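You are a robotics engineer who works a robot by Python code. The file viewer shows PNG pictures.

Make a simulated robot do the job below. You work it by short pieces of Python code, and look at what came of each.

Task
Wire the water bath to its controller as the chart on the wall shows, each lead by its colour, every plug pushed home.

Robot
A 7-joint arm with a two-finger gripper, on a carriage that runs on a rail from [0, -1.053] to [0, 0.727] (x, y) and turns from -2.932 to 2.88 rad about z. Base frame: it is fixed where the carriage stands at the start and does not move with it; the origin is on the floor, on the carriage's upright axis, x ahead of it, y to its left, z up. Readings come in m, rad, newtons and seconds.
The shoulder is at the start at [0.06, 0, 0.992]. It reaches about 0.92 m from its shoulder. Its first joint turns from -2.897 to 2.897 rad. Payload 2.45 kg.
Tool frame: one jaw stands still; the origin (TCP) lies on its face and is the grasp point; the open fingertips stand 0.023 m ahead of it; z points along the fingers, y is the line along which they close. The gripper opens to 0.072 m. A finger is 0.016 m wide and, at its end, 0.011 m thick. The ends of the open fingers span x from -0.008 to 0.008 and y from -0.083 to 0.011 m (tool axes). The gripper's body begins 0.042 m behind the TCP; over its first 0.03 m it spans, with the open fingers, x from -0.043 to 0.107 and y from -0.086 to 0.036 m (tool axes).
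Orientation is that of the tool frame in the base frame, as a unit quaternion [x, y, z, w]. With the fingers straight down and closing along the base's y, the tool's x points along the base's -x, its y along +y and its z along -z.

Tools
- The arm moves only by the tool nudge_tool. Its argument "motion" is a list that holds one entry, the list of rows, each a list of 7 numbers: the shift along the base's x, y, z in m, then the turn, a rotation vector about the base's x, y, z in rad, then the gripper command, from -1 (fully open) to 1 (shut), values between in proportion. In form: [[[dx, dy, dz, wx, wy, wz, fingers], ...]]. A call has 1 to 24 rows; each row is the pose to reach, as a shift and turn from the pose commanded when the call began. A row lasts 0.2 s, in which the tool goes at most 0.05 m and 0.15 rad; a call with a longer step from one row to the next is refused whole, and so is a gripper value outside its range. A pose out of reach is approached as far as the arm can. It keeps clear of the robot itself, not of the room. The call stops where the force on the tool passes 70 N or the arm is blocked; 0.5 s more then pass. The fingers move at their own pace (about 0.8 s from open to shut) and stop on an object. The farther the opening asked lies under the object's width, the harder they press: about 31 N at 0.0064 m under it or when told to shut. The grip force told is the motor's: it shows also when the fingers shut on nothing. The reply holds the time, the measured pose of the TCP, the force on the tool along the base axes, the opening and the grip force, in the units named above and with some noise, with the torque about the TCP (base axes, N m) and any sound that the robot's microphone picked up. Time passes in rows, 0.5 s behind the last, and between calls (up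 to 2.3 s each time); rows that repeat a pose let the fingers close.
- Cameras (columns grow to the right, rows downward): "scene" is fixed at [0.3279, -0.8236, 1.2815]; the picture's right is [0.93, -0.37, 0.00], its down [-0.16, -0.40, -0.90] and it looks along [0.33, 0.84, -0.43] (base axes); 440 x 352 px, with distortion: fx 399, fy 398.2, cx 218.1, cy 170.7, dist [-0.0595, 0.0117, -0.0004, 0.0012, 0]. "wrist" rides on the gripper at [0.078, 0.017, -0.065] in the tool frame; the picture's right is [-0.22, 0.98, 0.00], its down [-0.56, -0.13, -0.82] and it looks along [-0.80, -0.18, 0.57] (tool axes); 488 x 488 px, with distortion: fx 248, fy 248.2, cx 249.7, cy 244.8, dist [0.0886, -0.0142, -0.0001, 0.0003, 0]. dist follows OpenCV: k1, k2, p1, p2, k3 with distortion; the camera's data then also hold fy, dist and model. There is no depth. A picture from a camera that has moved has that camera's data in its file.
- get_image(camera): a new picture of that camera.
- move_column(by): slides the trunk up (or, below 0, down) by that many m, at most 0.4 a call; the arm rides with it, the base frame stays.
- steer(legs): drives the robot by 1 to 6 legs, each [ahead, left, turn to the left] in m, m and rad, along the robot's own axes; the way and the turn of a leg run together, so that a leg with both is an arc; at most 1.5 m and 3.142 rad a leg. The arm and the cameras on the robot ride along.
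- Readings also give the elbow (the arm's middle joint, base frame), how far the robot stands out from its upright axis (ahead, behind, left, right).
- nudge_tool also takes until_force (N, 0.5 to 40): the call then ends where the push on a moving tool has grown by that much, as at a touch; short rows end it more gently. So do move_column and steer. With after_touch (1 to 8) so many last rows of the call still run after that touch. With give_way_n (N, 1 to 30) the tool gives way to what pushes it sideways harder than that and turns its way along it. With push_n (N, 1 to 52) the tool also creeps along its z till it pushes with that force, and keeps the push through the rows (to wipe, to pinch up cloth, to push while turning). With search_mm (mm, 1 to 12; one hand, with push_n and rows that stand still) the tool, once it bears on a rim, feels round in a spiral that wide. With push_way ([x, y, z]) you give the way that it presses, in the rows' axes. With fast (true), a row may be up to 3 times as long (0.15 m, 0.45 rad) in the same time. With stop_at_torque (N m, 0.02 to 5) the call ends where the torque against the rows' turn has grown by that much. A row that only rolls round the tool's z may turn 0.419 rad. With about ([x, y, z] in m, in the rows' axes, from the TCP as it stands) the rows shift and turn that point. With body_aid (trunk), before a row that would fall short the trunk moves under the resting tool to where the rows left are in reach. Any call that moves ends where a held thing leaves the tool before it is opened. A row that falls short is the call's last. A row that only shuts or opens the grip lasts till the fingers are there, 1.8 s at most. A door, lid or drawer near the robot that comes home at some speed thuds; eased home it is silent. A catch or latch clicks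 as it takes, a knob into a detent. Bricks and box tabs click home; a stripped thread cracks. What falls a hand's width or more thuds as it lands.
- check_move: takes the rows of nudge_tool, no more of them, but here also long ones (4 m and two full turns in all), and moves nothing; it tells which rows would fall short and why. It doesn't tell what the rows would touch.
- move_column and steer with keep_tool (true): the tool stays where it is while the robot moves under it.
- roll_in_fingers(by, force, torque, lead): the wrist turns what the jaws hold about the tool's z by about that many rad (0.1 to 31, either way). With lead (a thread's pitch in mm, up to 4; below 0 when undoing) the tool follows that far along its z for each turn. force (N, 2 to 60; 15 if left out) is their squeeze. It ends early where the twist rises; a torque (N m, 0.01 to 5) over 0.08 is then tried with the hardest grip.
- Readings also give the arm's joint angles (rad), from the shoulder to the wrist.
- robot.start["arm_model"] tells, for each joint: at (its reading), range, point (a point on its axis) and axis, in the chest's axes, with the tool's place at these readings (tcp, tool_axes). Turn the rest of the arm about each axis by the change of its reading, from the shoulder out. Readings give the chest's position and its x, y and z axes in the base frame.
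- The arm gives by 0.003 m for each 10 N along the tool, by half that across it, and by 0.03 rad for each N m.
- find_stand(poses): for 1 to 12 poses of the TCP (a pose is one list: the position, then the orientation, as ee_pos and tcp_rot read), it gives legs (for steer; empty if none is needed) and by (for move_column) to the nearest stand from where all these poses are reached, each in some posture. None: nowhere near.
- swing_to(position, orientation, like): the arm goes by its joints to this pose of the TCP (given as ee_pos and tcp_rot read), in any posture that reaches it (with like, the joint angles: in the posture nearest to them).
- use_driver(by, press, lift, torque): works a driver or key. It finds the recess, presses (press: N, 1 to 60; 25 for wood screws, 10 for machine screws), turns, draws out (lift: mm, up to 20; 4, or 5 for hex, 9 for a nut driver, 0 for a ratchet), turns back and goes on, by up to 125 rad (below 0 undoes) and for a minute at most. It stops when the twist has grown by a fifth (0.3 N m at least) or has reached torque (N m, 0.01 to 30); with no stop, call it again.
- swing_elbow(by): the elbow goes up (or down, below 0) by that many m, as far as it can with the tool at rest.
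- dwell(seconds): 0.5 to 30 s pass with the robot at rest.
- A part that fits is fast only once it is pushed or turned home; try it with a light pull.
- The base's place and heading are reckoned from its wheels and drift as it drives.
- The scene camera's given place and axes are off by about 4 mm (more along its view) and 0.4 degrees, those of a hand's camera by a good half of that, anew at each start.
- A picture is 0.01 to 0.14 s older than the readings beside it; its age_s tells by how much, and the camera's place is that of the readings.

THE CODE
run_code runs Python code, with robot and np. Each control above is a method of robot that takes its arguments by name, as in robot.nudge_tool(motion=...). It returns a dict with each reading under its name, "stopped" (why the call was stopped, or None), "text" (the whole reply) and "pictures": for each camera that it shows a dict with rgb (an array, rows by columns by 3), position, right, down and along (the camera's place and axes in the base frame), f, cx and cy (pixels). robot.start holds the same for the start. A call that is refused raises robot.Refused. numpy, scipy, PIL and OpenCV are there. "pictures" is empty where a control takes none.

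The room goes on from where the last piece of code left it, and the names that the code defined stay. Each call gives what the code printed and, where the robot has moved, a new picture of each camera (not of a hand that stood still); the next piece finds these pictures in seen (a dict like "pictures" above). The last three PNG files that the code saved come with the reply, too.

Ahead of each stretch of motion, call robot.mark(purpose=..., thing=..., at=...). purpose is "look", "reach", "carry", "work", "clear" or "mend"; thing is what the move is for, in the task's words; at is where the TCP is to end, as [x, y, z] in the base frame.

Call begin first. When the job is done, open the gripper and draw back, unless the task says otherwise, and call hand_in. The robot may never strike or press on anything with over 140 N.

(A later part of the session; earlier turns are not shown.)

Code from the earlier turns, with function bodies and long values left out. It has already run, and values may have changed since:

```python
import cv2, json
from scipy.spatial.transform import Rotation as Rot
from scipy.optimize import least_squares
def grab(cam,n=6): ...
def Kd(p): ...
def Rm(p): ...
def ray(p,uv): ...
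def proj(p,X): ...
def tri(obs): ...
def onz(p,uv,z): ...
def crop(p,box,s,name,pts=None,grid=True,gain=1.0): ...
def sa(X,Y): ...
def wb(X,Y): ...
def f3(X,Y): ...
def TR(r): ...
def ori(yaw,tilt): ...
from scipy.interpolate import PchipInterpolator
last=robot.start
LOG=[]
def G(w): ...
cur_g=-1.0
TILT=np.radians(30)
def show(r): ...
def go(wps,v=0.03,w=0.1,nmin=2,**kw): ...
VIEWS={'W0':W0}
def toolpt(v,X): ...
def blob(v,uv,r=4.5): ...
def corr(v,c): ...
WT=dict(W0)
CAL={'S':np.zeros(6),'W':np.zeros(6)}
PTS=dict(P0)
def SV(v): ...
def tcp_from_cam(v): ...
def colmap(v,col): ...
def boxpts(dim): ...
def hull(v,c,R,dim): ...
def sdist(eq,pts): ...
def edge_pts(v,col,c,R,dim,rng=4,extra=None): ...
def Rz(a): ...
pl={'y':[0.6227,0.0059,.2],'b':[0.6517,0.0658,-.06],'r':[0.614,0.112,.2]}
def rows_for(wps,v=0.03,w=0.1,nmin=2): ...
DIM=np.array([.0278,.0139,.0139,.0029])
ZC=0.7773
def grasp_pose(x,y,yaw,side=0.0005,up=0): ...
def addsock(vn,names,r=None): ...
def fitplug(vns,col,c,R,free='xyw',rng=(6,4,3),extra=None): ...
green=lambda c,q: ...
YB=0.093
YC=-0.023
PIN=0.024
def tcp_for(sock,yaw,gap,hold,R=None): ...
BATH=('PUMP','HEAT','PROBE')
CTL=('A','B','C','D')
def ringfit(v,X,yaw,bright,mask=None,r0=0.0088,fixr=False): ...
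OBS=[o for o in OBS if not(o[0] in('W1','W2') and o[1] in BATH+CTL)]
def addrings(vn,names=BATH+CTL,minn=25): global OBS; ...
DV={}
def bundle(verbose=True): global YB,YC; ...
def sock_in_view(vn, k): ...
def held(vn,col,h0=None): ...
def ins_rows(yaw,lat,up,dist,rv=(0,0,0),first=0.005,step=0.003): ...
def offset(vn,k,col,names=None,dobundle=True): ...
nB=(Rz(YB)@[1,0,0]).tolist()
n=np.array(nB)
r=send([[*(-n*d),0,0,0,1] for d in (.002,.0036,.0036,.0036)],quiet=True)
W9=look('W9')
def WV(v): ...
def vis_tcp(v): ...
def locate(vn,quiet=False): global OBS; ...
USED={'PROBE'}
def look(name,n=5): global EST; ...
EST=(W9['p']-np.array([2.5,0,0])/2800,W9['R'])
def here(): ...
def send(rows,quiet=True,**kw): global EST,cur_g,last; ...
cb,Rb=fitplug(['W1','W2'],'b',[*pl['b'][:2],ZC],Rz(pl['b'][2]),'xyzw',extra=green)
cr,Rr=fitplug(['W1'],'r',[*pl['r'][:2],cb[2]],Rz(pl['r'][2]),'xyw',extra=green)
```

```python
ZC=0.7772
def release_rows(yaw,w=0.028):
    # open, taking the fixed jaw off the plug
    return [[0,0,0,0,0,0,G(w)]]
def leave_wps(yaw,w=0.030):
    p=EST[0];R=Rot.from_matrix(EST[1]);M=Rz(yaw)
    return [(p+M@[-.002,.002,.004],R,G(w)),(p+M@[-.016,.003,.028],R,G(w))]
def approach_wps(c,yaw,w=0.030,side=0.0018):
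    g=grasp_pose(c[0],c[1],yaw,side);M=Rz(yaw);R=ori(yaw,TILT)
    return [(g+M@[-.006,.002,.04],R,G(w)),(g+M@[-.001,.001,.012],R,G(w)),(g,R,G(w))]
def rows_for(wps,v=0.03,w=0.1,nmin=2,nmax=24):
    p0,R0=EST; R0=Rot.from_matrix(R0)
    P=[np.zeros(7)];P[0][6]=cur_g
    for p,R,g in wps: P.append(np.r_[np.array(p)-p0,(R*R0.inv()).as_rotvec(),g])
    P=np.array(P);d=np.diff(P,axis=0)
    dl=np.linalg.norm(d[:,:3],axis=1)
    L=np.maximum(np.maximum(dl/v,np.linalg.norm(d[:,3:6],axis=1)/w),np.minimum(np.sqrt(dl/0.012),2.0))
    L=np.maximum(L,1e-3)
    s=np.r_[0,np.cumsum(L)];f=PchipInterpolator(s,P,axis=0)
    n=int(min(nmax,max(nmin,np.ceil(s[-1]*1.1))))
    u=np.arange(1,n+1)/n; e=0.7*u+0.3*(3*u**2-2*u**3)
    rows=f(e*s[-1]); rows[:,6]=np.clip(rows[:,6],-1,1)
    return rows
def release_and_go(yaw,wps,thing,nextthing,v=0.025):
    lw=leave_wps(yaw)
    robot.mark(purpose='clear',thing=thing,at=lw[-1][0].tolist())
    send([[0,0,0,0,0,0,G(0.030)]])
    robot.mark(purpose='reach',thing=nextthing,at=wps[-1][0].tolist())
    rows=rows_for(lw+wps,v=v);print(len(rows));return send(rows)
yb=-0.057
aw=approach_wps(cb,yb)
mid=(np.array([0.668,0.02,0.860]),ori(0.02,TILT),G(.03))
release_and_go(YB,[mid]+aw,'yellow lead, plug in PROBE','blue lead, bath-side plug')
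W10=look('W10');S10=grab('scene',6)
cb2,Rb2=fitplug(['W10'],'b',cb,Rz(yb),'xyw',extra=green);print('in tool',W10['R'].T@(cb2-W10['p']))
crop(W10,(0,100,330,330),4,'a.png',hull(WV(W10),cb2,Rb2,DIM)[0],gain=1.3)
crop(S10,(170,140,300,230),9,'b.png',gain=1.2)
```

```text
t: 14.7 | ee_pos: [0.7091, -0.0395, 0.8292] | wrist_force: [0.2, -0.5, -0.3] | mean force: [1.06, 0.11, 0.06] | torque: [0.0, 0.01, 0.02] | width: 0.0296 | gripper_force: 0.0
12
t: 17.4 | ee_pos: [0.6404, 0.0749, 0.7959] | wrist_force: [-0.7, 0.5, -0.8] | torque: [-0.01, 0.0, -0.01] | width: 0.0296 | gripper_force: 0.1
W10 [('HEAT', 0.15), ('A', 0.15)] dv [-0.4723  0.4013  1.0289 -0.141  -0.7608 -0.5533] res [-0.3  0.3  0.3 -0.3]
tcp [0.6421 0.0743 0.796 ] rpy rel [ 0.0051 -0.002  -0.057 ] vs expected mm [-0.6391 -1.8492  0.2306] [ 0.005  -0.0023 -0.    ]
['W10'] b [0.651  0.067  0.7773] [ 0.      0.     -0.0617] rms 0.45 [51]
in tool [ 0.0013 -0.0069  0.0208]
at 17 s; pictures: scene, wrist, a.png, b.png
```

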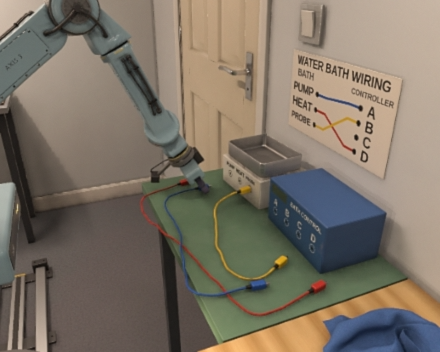

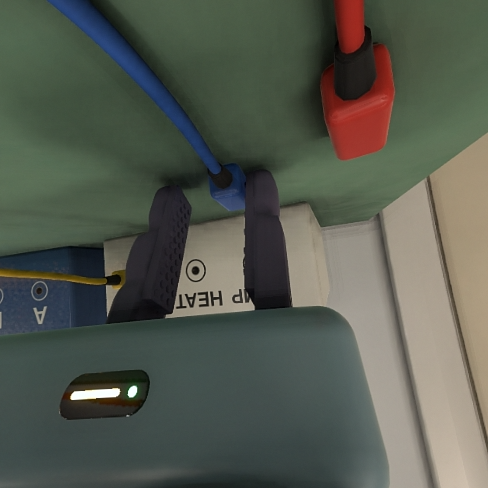

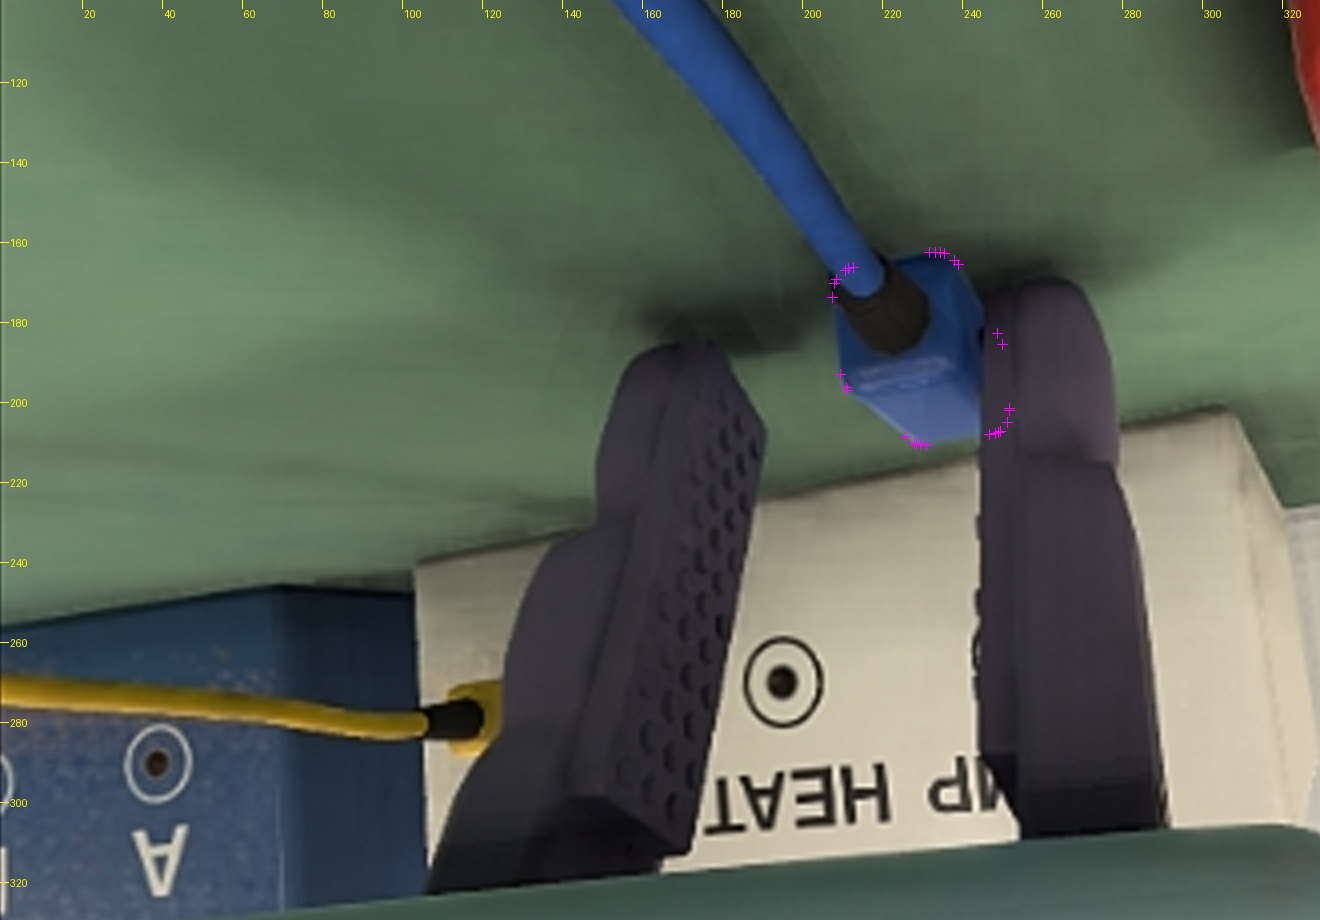

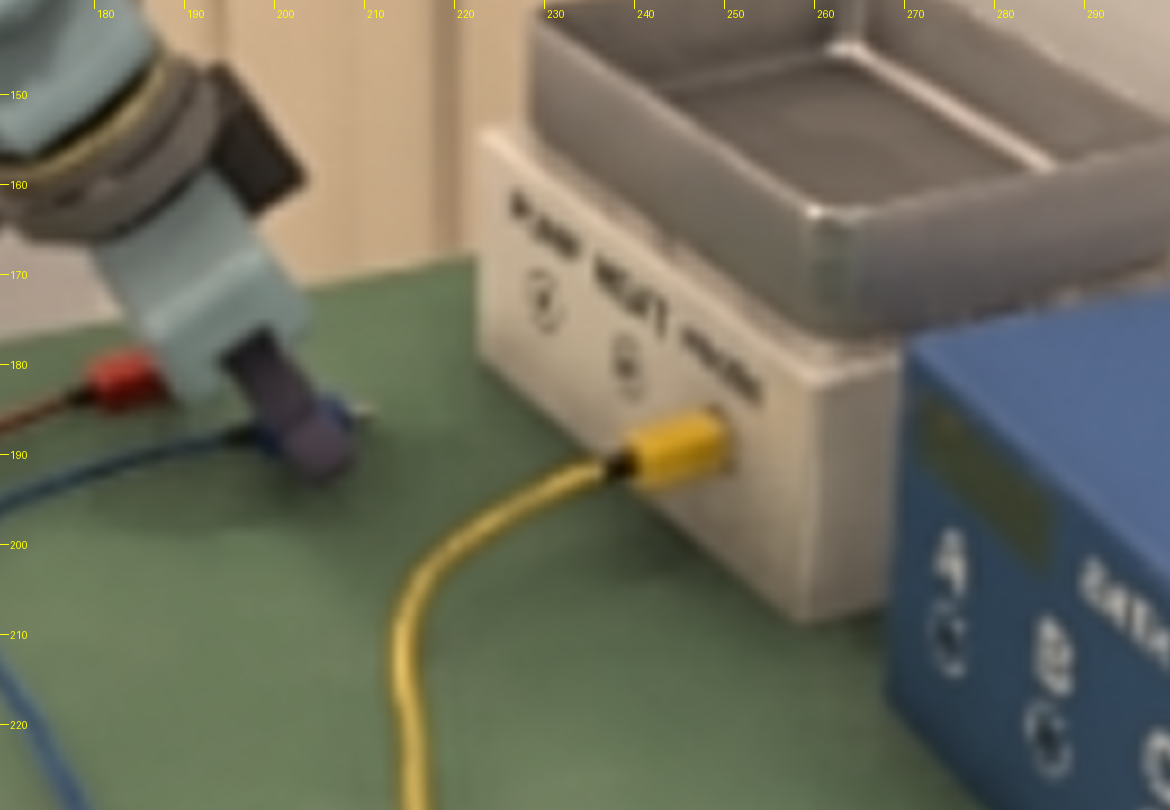

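```python
hold=np.array([0.001,-0.0064,0.0213])
def grip(thing,shift=(0,0,0)):
    robot.mark(purpose='reach',thing=thing,at=(EST[0]+np.array(shift)).tolist())
    return send([[*shift,0,0,0,1.0]])
r=grip('blue lead, bath-side plug')
assert 0.0115<r['width']<0.0138
t1=tcp_for(PTS['PUMP'],YB,0.008,hold);p=EST[0]
robot.mark(purpose='carry',thing='blue lead, plug to PUMP',at=t1.tolist())
send(rows_for([(p+[0.005,-0.003,0.018],ori(-0.02,TILT),1),(t1+Rz(YB)@[-0.012,0,0.0],ori(YB,TILT),1),(t1,ori(YB,TILT),1)],v=0.02))
W11=look('W11')
def offset(vn,k,col):
    v=VIEWS[vn];c,R=held(vn,col,hold); yaw=YB if k in BATH else YC
    o=Rz(yaw).T@(PTS[k]-(c+R@[PIN,0,0]))
    print('socket from tip (ahead,left,up) mm',o*1000,' face gap',round((Rz(yaw).T@(PTS[k]-c))[0]*1000-13.9,2),'plug rpy rel',Rot.from_matrix(Rz(yaw).T@R).as_rotvec())
    return o,c,R
o,c,R=offset('W11','PUMP','b')
crop(W11,(60,110,370,290),4.5,'a.png',np.vstack([hull(WV(W11),c,R,DIM)[0],proj(WV(W11),[PTS[k] for k in BATH])]),gain=1.2)
```

```text
t: 18.2 | ee_pos: [0.6402, 0.075, 0.7959] | wrist_force: [-0.2, -0.1, -0.1] | mean force: [0.22, 0.11, -0.04] | torque: [0.01, 0.01, -0.02] | width: 0.0128 | gripper_force: 30.8
t: 19.7 | ee_pos: [0.6816, 0.0601, 0.8299] | wrist_force: [0.5, -0.4, -0.6] | torque: [0.01, 0.01, 0.0] | width: 0.0128 | gripper_force: 31.3
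W11 [('HEAT', 0.15)] dv [-0.6348 -1.4057 -0.3097 -0.4973  0.3032 -0.1312] res [-0.1 -0.1]
tcp [0.6813 0.0599 0.8278] rpy rel [-0.0031  0.0021  0.0915] vs expected mm [-1.0877  1.3239 -1.2639] [-0.0033  0.0018 -0.002 ]
['W11'] b [0.6918 0.0544 0.8091] [-0.0031  0.0046  0.0914] rms 0.8 [41]
in tool [ 0.0008 -0.0063  0.0212] rel rot [ 0.      0.0026 -0.    ]
socket from tip (ahead,left,up) mm [ 8.8966 -1.3493  1.1638]  face gap 19.0 plug rpy rel [-0.0031  0.0046 -0.002 ]
at 20 s; pictures: scene, wrist, a.png
```

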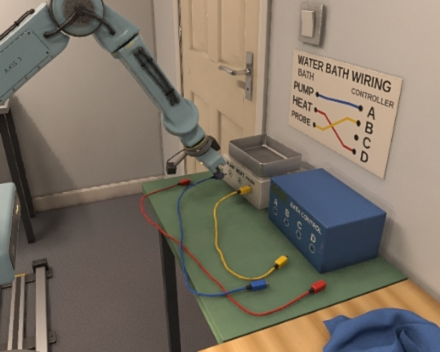

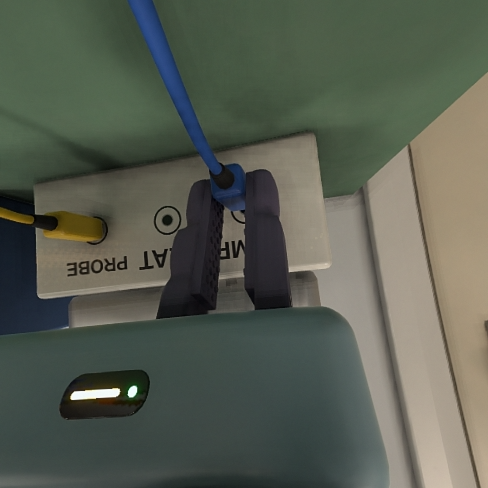

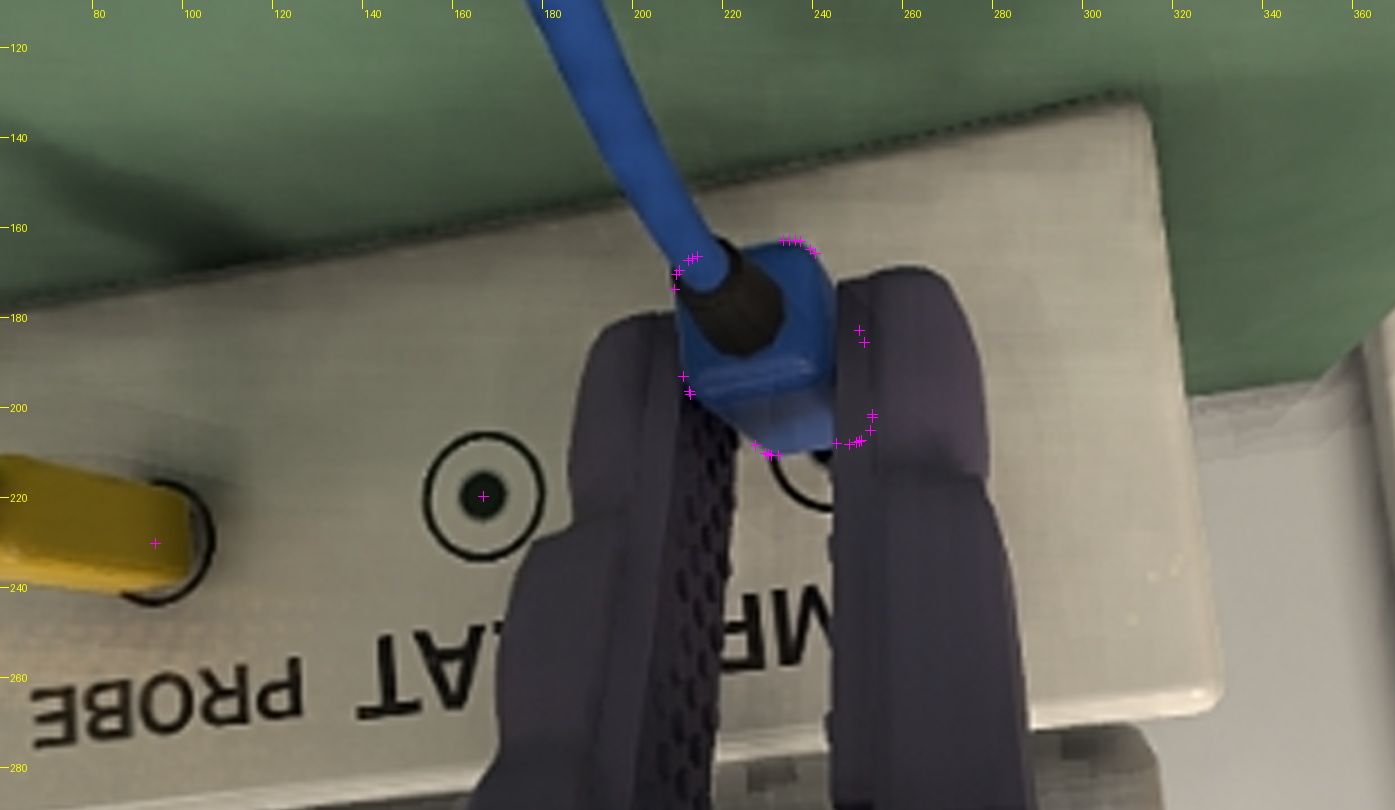

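```python
def insert(k,col,o,thing):
    yaw=YB if k in BATH else YC
    dist=o[0]+0.0113+0.0072
    robot.mark(purpose='work',thing=thing,at=(EST[0]+Rz(yaw)@[o[0]+.0113,o[1],o[2]]).tolist())
    f=max(o[0]-0.004,0.002)
    ds=[f/2,f]+list(np.arange(f+.0022,dist-.0008,.0022))+[dist,dist,dist]
    rows=[[*(Rz(yaw)@[d,o[1]*(.7 if i==0 else 1),o[2]*(.7 if i==0 else 1)]),0,0,0,1] for i,d in enumerate(ds)]
    return send(rows,until_force=21)
r=insert('PUMP','b',o,'blue lead, plug into PUMP')
W12=look('W12');o2,c,R=offset('W12','PUMP','b')
crop(W12,(30,110,370,290),4,'a.png',np.vstack([hull(WV(W12),c,R,DIM)[0],proj(WV(W12),[PTS[k] for k in BATH])]),gain=1.2)
```

```text
t: 22.9 | ee_pos: [0.7023, 0.0607, 0.829] | wrist_force: [-2.2, 0.8, 0.8] | mean force: [-20.75, -1.38, 0.19] | torque: [0.01, -0.01, 0.01] | width: 0.0128 | gripper_force: 31.6 | heard: snap | stopped in row 14: the force on the tool changed by as much as was asked; the commanded pose now lies on the row's line, as far along as the tool got
W12 [('HEAT', 0.15)] dv [-0.9376 -0.5801 -0.408  -0.2278  0.3743 -0.0399] res [-0.1 -0.1]
tcp [0.702  0.0601 0.8289] rpy rel [-0.0026  0.0147  0.0872] vs expected mm [ 0.663  -0.4782 -0.1037] [-0.0006  0.0126 -0.0042]
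['W12'] b [0.7122 0.0546 0.81  ] [-0.0026  0.0152  0.0872] rms 0.98 [43]
in tool [ 0.0007 -0.0063  0.0212] rel rot [-0.      0.0005  0.    ]
socket from tip (ahead,left,up) mm [-11.4961   0.447    0.4431]  face gap -1.4 plug rpy rel [-0.0026  0.0152 -0.0062]
at 23 s; pictures: scene, wrist, a.png
```

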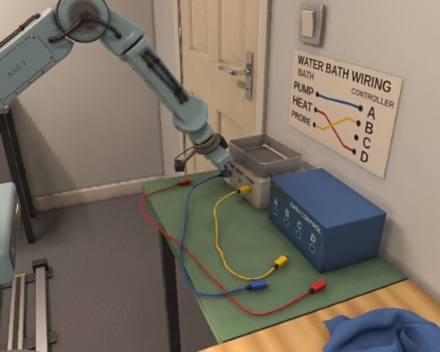

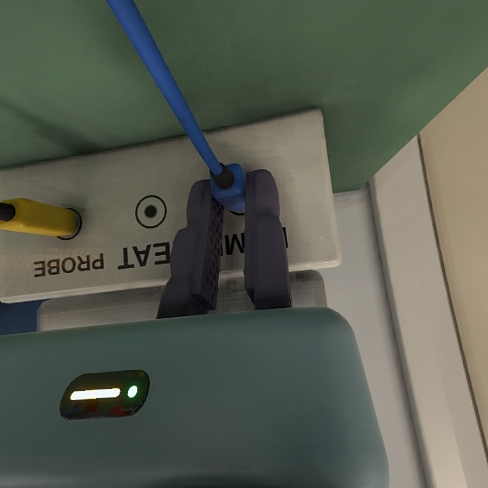

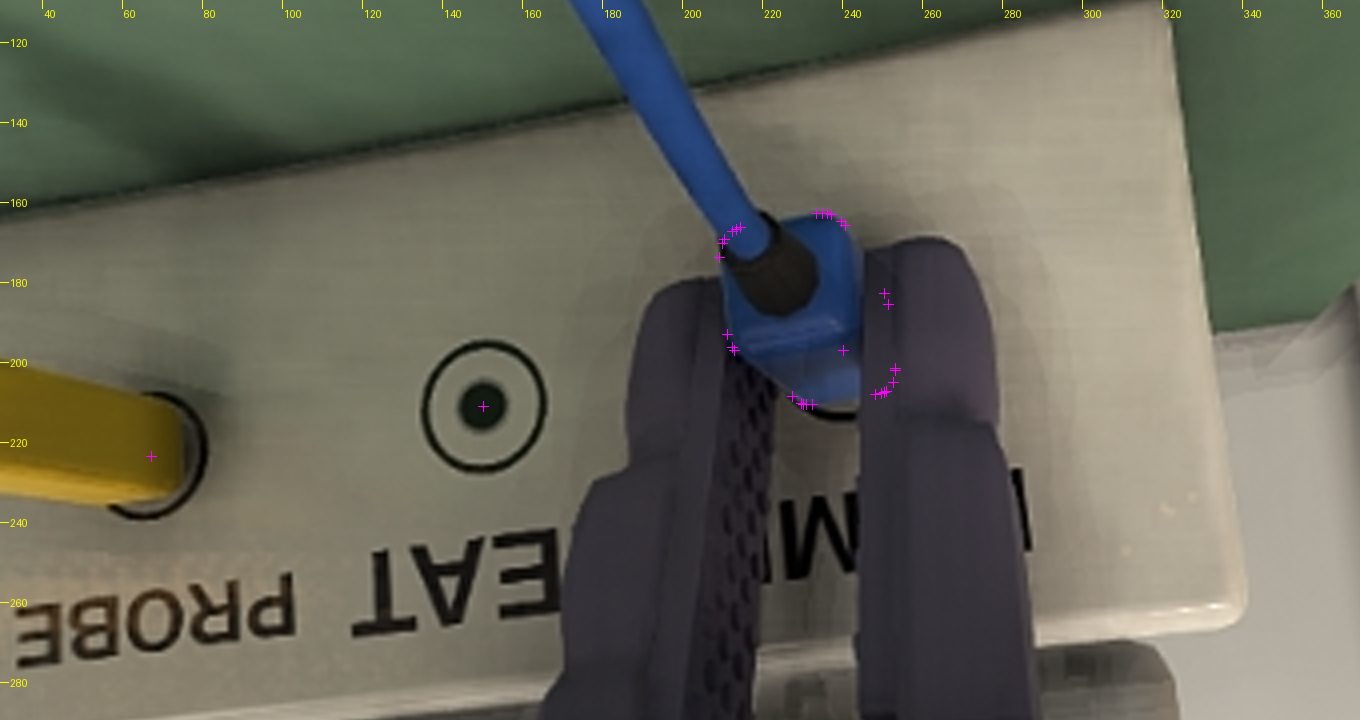

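```python
def settle_est(vn):
    global EST
    v=VIEWS[vn];F=np.array(last['wrist_force']);EST=(v['p']-F/2800,v['R'])
def pull(k,want=3.8):
    yaw=YB if k in BATH else YC;n=Rz(yaw)@[1,0,0]
    F=-np.array(last['wrist_force'])@n;d=(F+want)/2650
    ds=([d/2] if d>.004 else [])+[d,d,d]
    return send([[*(-n*x),0,0,0,1] for x in ds])
settle_est('W12')
r=pull('PUMP')
W13=look('W13');o2,c,R=offset('W13','PUMP','b')
cr,Rr=fitplug(['W10'],'r',cr,Rr,'xyw',extra=green)
cr,Rr=fitplug(['W1','W10'],'r',cr,Rr,'xyw',extra=green)
S13=grab('scene',6)
crop(S13,(170,160,270,220),12,'b.png',hull(SV(S13),cr,Rr,DIM)[0][::3],gain=1.2)
```

```text
t: 23.5 | ee_pos: [0.7022, 0.0606, 0.829] | wrist_force: [3.8, 3.6, -1.3] | mean force: [3.69, 2.89, -1.21] | torque: [0.07, -0.1, 0.1] | width: 0.0128 | gripper_force: 30.7
W13 [('HEAT', 0.15)] dv [-0.9543 -0.1973 -0.3627 -0.0914  0.3729  0.0131] res [-0.1 -0. ]
tcp [0.7016 0.0602 0.8289] rpy rel [-0.0027  0.0118  0.0894] vs expected mm [-0.2605 -0.444   0.6902] [ 0.0002 -0.0029  0.0022]
['W13'] b [0.7123 0.0547 0.8099] [-0.0027  0.0074  0.0894] rms 0.86 [43]
in tool [ 0.0005 -0.0064  0.0215] rel rot [-0.     -0.0045  0.    ]
socket from tip (ahead,left,up) mm [-11.5387   0.366    0.3687]  face gap -1.44 plug rpy rel [-0.0027  0.0074 -0.004 ]
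['W10'] r [0.6139 0.1134 0.7773] [0.     0.     0.1992] rms 1.49 [150]
['W1', 'W10'] r [0.6139 0.1134 0.7773] [0.     0.     0.2017] rms 1.24 [116, 150]
at 24 s; pictures: scene, wrist, b.png
```

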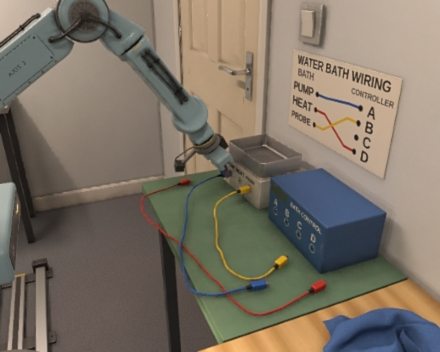

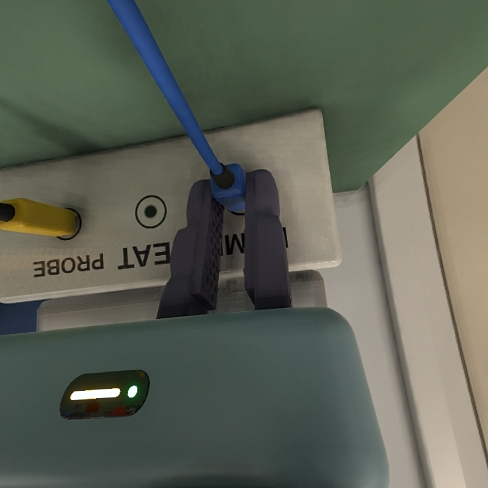

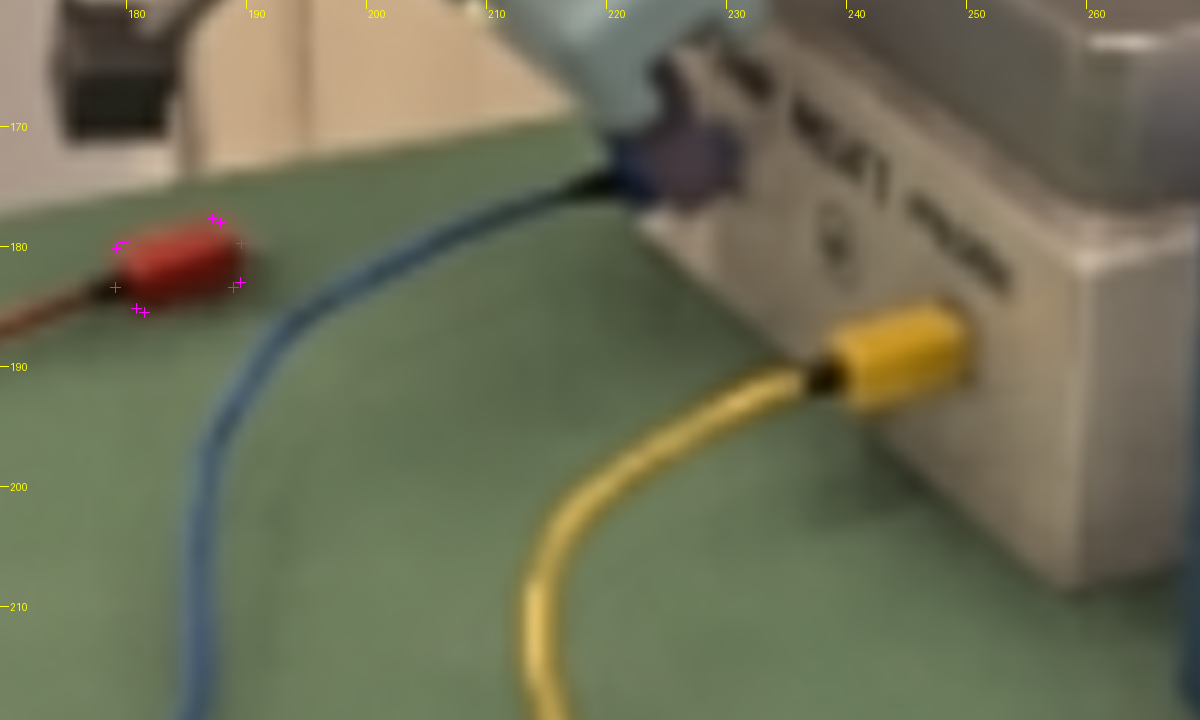

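```python
USED.add('PUMP')
yr=0.201
aw=approach_wps(cr,yr,w=0.032,side=0.003)
mid=(np.array([0.645,0.098,0.858]),ori(0.16,TILT),G(.032))
release_and_go(YB,[mid]+aw,'blue lead, plug in PUMP','red lead, bath-side plug')
W14=look('W14')
c2,R2=fitplug(['W14'],'r',cr,Rz(yr),'xyw',extra=green);print('in tool',W14['R'].T@(c2-W14['p']))
crop(W14,(0,100,330,330),4,'a.png',hull(WV(W14),c2,R2,DIM)[0],gain=1.3)
```

```text
t: 24.5 | ee_pos: [0.7022, 0.061, 0.829] | wrist_force: [-0.1, 1.7, 0.4] | mean force: [-0.59, 1.66, -0.58] | torque: [0.01, 0.01, 0.0] | width: 0.0297 | gripper_force: 0.2
11
t: 27.1 | ee_pos: [0.6037, 0.122, 0.7955] | wrist_force: [-0.5, 0.1, 0.2] | torque: [-0.01, -0.02, -0.03] | width: 0.0321 | gripper_force: 0.0
W14 [('HEAT', 0.6)] dv [-1.2076 -0.3418 -0.4809 -0.164   0.7938 -0.1994] res [-0.7 -0.2]
tcp [0.6035 0.1214 0.7945] rpy rel [0.0037 0.0084 0.1989] vs expected mm [-0.0005 -0.1038 -1.2557] [ 0.002   0.009  -0.0022]
['W14'] r [0.6132 0.1129 0.7773] [0.     0.     0.2165] rms 0.84 [57]
in tool [ 0.0017 -0.0103  0.0188]
at 27 s; pictures: scene, wrist, a.png
```

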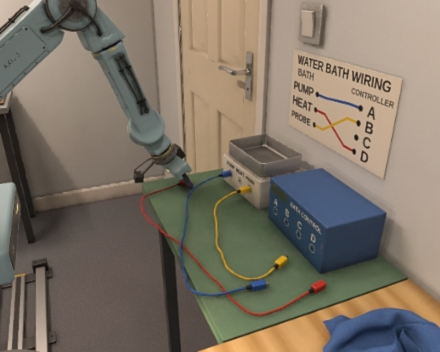

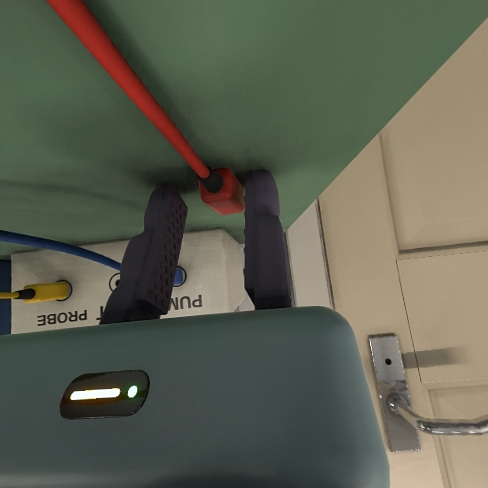

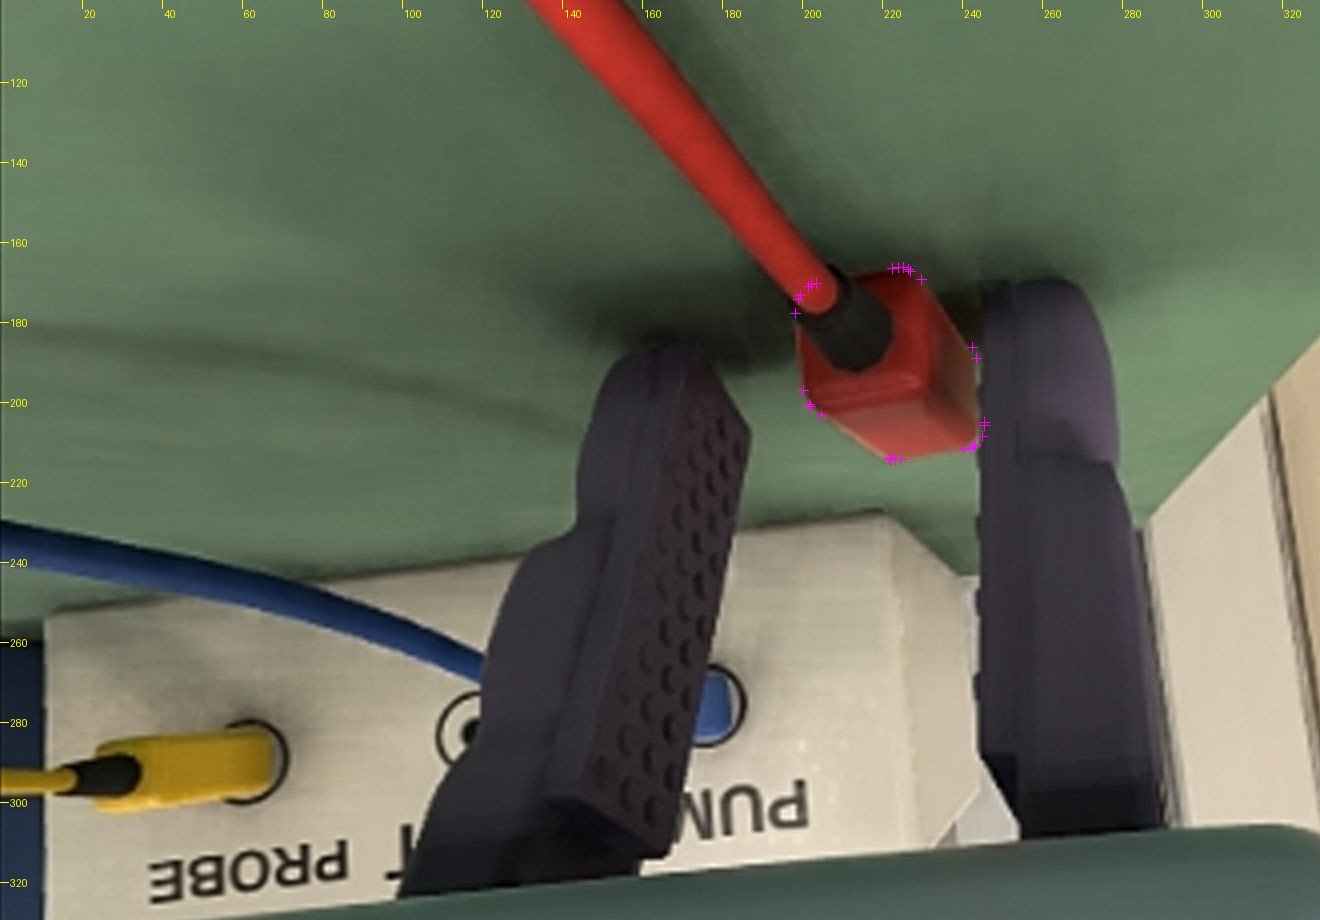

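```python
r=grip('red lead, bath-side plug',Rz(yr)@[0,-0.003,0.0006])
assert 0.0115<r['width']<0.0138
hold=np.array([0.0012,-0.0064,0.020])
t1=tcp_for(PTS['HEAT'],YB,0.008,hold);p=EST[0]
robot.mark(purpose='carry',thing='red lead, plug to HEAT',at=t1.tolist())
send(rows_for([(p+[0.004,-0.006,0.035],ori(0.19,TILT),1),(np.array([0.635,0.065,0.858]),ori(0.13,TILT),1),(np.array([0.664,0.014,0.846]),ori(YB,TILT),1),(t1+Rz(YB)@[-0.006,0,0.002],ori(YB,TILT),1),(t1,ori(YB,TILT),1)],v=0.025))
def plugmask(w):
    m=np.zeros((488,488),np.uint8)
    for k in USED:
        yaw=YB if k in BATH else YC
        c=PTS[k]-Rz(yaw)@[.0135,0,0]
        if (c-w['position'])@w['along']/np.linalg.norm(c-w['position'])<.55: continue
        cv2.fillConvexPoly(m,np.round(hull(w,c,Rz(yaw),DIM)[0]).astype(np.int32),1)
    if cur_g>0.9:
        cv2.fillConvexPoly(m,np.array([[245,168],[275,168],[292,310],[243,310]]),1)
        cv2.fillConvexPoly(m,np.array([[190,178],[212,178],[224,208],[216,312],[157,320],[168,240]]),1)
        cv2.fillConvexPoly(m,np.array([[208,162],[246,160],[246,209],[228,211],[208,196]]),1)
    return m>0
def locate(vn,quiet=False):
    v=VIEWS[vn];v['dv']=np.zeros(6);global OBS
    for it in range(3):
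        w=WV(v);ob=[];m=plugmask(w)
        for k in BATH+CTL:
            uv=proj(w,PTS[k])[0]
            cz=(PTS[k]-w['position'])@w['along']
            if cz<0.05 or cz/np.linalg.norm(PTS[k]-w['position'])<.6 or uv.min()<-10 or uv.max()>498: continue
            f=ringfit(w,PTS[k],YB if k in BATH else YC,k in CTL,r0=.00855,mask=m if k in USED else None)
            if f is None or f[3]<14 or abs(f[2]-.00855)>.0004: continue
            ob.append((vn,k,f[0],.15 if f[3]>60 else .3 if f[3]>35 else .6))
        if not ob: print('no landmarks');break
        def res(d):
            e=(proj(corr(v,CAL['W']+d),[PTS[o[1]] for o in ob])-np.array([o[2] for o in ob]))/np.array([o[3] for o in ob])[:,None]
            return np.r_[e.ravel(),d/np.array([.0009]*3+[.0015]*3)]
        s=least_squares(res,v['dv'],x_scale=1e-3,loss='soft_l1',f_scale=2);v['dv']=s.x
    OBS=[o for o in OBS if o[0]!=vn]+ob
    if ob: DV[vn]=v['dv'];print(vn,[(o[1],o[3]) for o in ob],'dv',v['dv']*1000,'res',s.fun[:-6].round(1))
    v['p'],v['R']=vis_tcp(v)
def rings_px(v,names):
    out=[]
    for k in names:
        ey=Rz(YB if k in BATH else YC)[:,1]
        out+=[PTS[k]]+[PTS[k]+.00855*(np.cos(a)*ey+np.sin(a)*np.array([0,0,1])) for a in np.arange(8)*np.pi/4]
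    return proj(v,out)
W15=look('W15')
o,c,R=offset('W15','HEAT','r')
crop(W15,(90,110,400,290),4.5,'a.png',np.vstack([hull(WV(W15),c,R,DIM)[0],rings_px(WV(W15),BATH)]),gain=1.2)
```

```text
t: 27.9 | ee_pos: [0.6046, 0.1199, 0.7966] | wrist_force: [-0.2, 0.1, 0.2] | torque: [0.0, 0.02, -0.03] | width: 0.0128 | gripper_force: 30.9
t: 30.3 | ee_pos: [0.6868, 0.0117, 0.8301] | wrist_force: [0.1, 0.1, -0.9] | torque: [-0.01, 0.01, -0.01] | width: 0.0128 | gripper_force: 30.8
W15 [('HEAT', 0.6)] dv [-1.5836 -0.3325 -0.0748 -0.1363  0.4852  0.0739] res [-0.5 -0.1]
tcp [0.6877 0.0106 0.8294] rpy rel [-0.001   0.0011  0.0908] vs expected mm [-0.2178  1.5684  1.3418] [-0.0011  0.001  -0.0026]
['W15'] r [0.6959 0.005  0.8107] [-0.001  -0.0073  0.0908] rms 1.24 [46]
in tool [ 0.0026 -0.0063  0.02  ] rel rot [-0.     -0.0084  0.    ]
socket from tip (ahead,left,up) mm [ 9.3493 -1.5983 -0.7674]  face gap 19.45 plug rpy rel [-0.001  -0.0073 -0.0026]
at 30 s; pictures: scene, wrist, a.png
```

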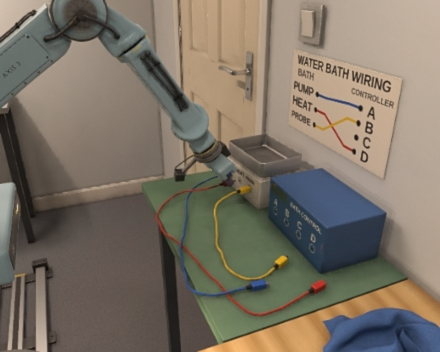

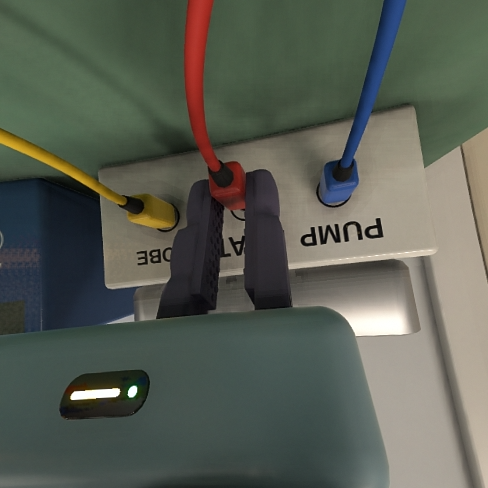

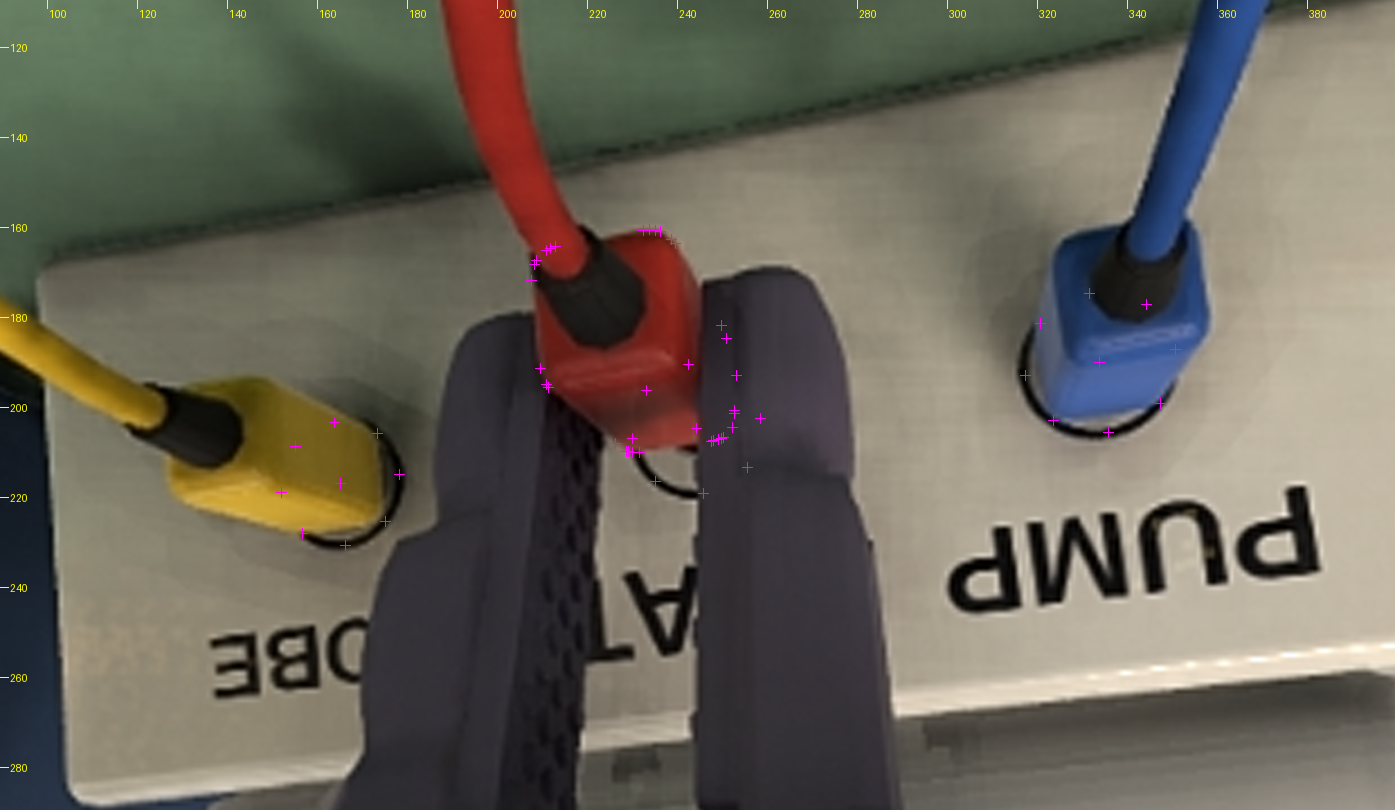

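```python
hold=W15['R'].T@(c-W15['p'])
r=insert('HEAT','r',o,'red lead, plug into HEAT')
W16=look('W16');settle_est('W16');o2,c,R=offset('W16','HEAT','r')
crop(W16,(90,110,400,290),4.5,'a.png',np.vstack([rings_px(WV(W16),BATH)]),gain=1.2)
```

```text
t: 33.4 | ee_pos: [0.7091, 0.0106, 0.8286] | wrist_force: [-3.2, 1.1, 2.0] | torque: [0.02, -0.03, 0.0] | width: 0.0128 | gripper_force: 30.7 | heard: snap | stopped in row 13: the force on the tool changed by as much as was asked; the commanded pose now lies on the row's line, as far along as the tool got
no landmarks
tcp [0.7089 0.0115 0.8293] rpy rel [-0.0011  0.0109  0.0865] vs expected mm [-5.4735 -0.4319 -0.0342] [-0.001   0.0097 -0.0043]
['W16'] r [0.718  0.0057 0.8102] [-0.0011 -0.0109  0.0865] rms 0.8 [45]
in tool [ 0.002  -0.0066  0.0208] rel rot [ 0.     -0.0218  0.    ]
socket from tip (ahead,left,up) mm [-12.6838  -0.1046  -0.3582]  face gap -2.59 plug rpy rel [-0.0012 -0.0109 -0.0069]
at 33 s; pictures: scene, wrist, a.png
```

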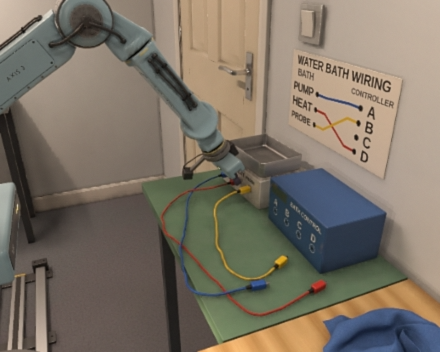

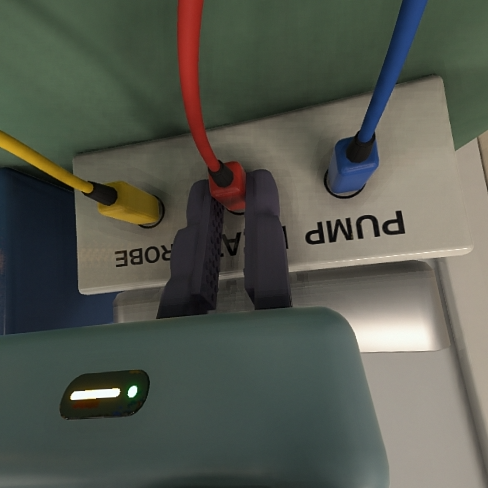

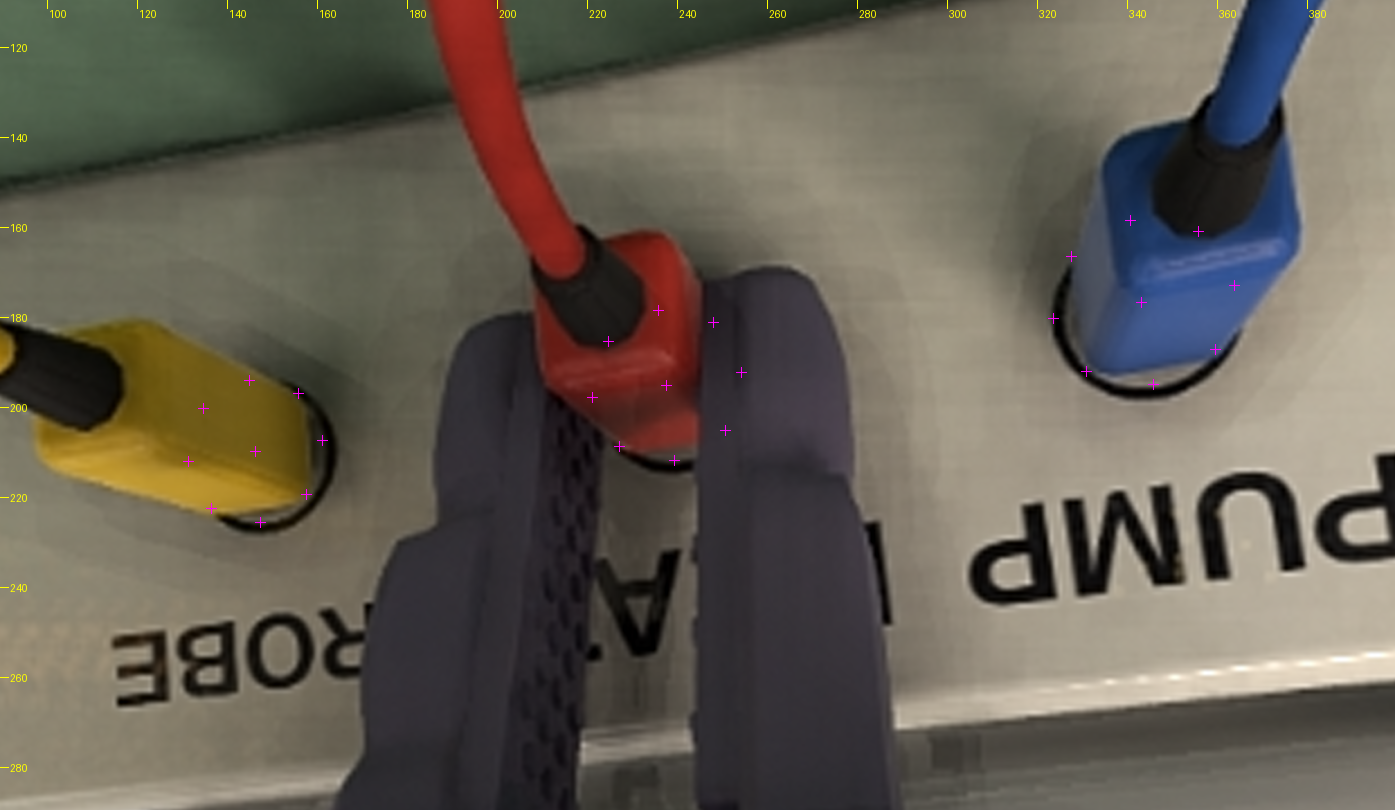

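```python
r=pull('HEAT')
W17=look('W17');o2,c,R=offset('W17','HEAT','r')
S17=grab('scene',10);VIEWS['S17']=S17
def fitplug(vns,col,c,R,free='xyw',rng=(6,4,3),extra=None):
    x=np.zeros(6);c=np.array(c,float);idx=[ 'xyzrpw'.index(a) for a in free]
    cam={vn:(SV if vn[0]=='S' else WV)(VIEWS[vn]) for vn in vns}
    def pose(x): return c+x[:3],R@Rot.from_rotvec(x[3:]).as_matrix()
    for rg in rng:
        E={vn:edge_pts(cam[vn],col,*pose(x),DIM,rng=rg,extra=extra) for vn in vns}
        def res(y):
            xx=np.zeros(6);xx[idx]=y
            return np.concatenate([sdist(hull(cam[vn],*pose(xx),DIM)[1],E[vn])/.4 for vn in vns]+[xx/np.array([.01,.01,.01,.1,.1,.3])])
        s=least_squares(res,x[idx],x_scale=1e-3,loss='soft_l1');x[idx]=s.x
    cc,RR=pose(x);print(vns,col,cc,Rot.from_matrix(RR).as_euler('xyz'),'rms',np.sqrt(np.mean(s.fun**2)).round(2),[len(e) for e in E.values()])
    return cc,RR
RP={}
for k,uv,yw in (('y',(280.5,261),.3),('b',(258,284.5),-.1),('r',(318.5,285.5),.3)):
    RP[k]=fitplug(['S17'],k,onz(SV(S17),uv,ZC),Rz(yw),rng=(3,2.5,2))
fitplug(['W0'],'b',*RP['b'],rng=(3,2.5,2));fitplug(['S0'],'y',*RP['y'],rng=(3,2.5,2));fitplug(['W0'],'y',*RP['y'],rng=(3,2.5,2))
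crop(S17,(150,170,350,330),7,'b.png',np.vstack([hull(SV(S17),*RP[k],DIM)[0][::3] for k in RP]),gain=1.2)
```

```text
t: 34.1 | ee_pos: [0.709, 0.0106, 0.8285] | wrist_force: [2.7, 1.3, 2.1] | mean force: [2.14, 2.45, 1.59] | torque: [-0.01, -0.08, 0.02] | width: 0.0128 | gripper_force: 30.7
no landmarks
tcp [0.7091 0.0112 0.8288] rpy rel [0.0001 0.009  0.0882] vs expected mm [ 0.852  -0.5411 -0.319 ] [ 0.0014 -0.0018  0.0017]
['W17'] r [0.718  0.0054 0.8098] [ 0.0001 -0.011   0.0882] rms 0.79 [45]
in tool [ 0.0021 -0.0066  0.0206] rel rot [-0.   -0.02 -0.  ]
socket from tip (ahead,left,up) mm [-12.6738   0.0808   0.0182]  face gap -2.58 plug rpy rel [ 0.0001 -0.011  -0.0052]
['S17'] y [ 0.6832 -0.2868  0.7772] [0.     0.     0.5266] rms 0.79 [20]
['S17'] b [ 0.6114 -0.3299  0.7772] [ 0.      0.     -0.1089] rms 0.98 [25]
['S17'] r [ 0.711  -0.3753  0.7772] [0.     0.     0.2288] rms 0.33 [23]
['W0'] b [ 0.6113 -0.3291  0.7772] [ 0.      0.     -0.1494] rms 0.92 [27]
['S0'] y [ 0.6825 -0.2849  0.7772] [0.     0.     0.2343] rms 0.46 [21]
['W0'] y [ 0.683  -0.2856  0.7772] [0.     0.     0.1783] rms 0.97 [22]
at 34 s; pictures: scene, wrist, b.png
```

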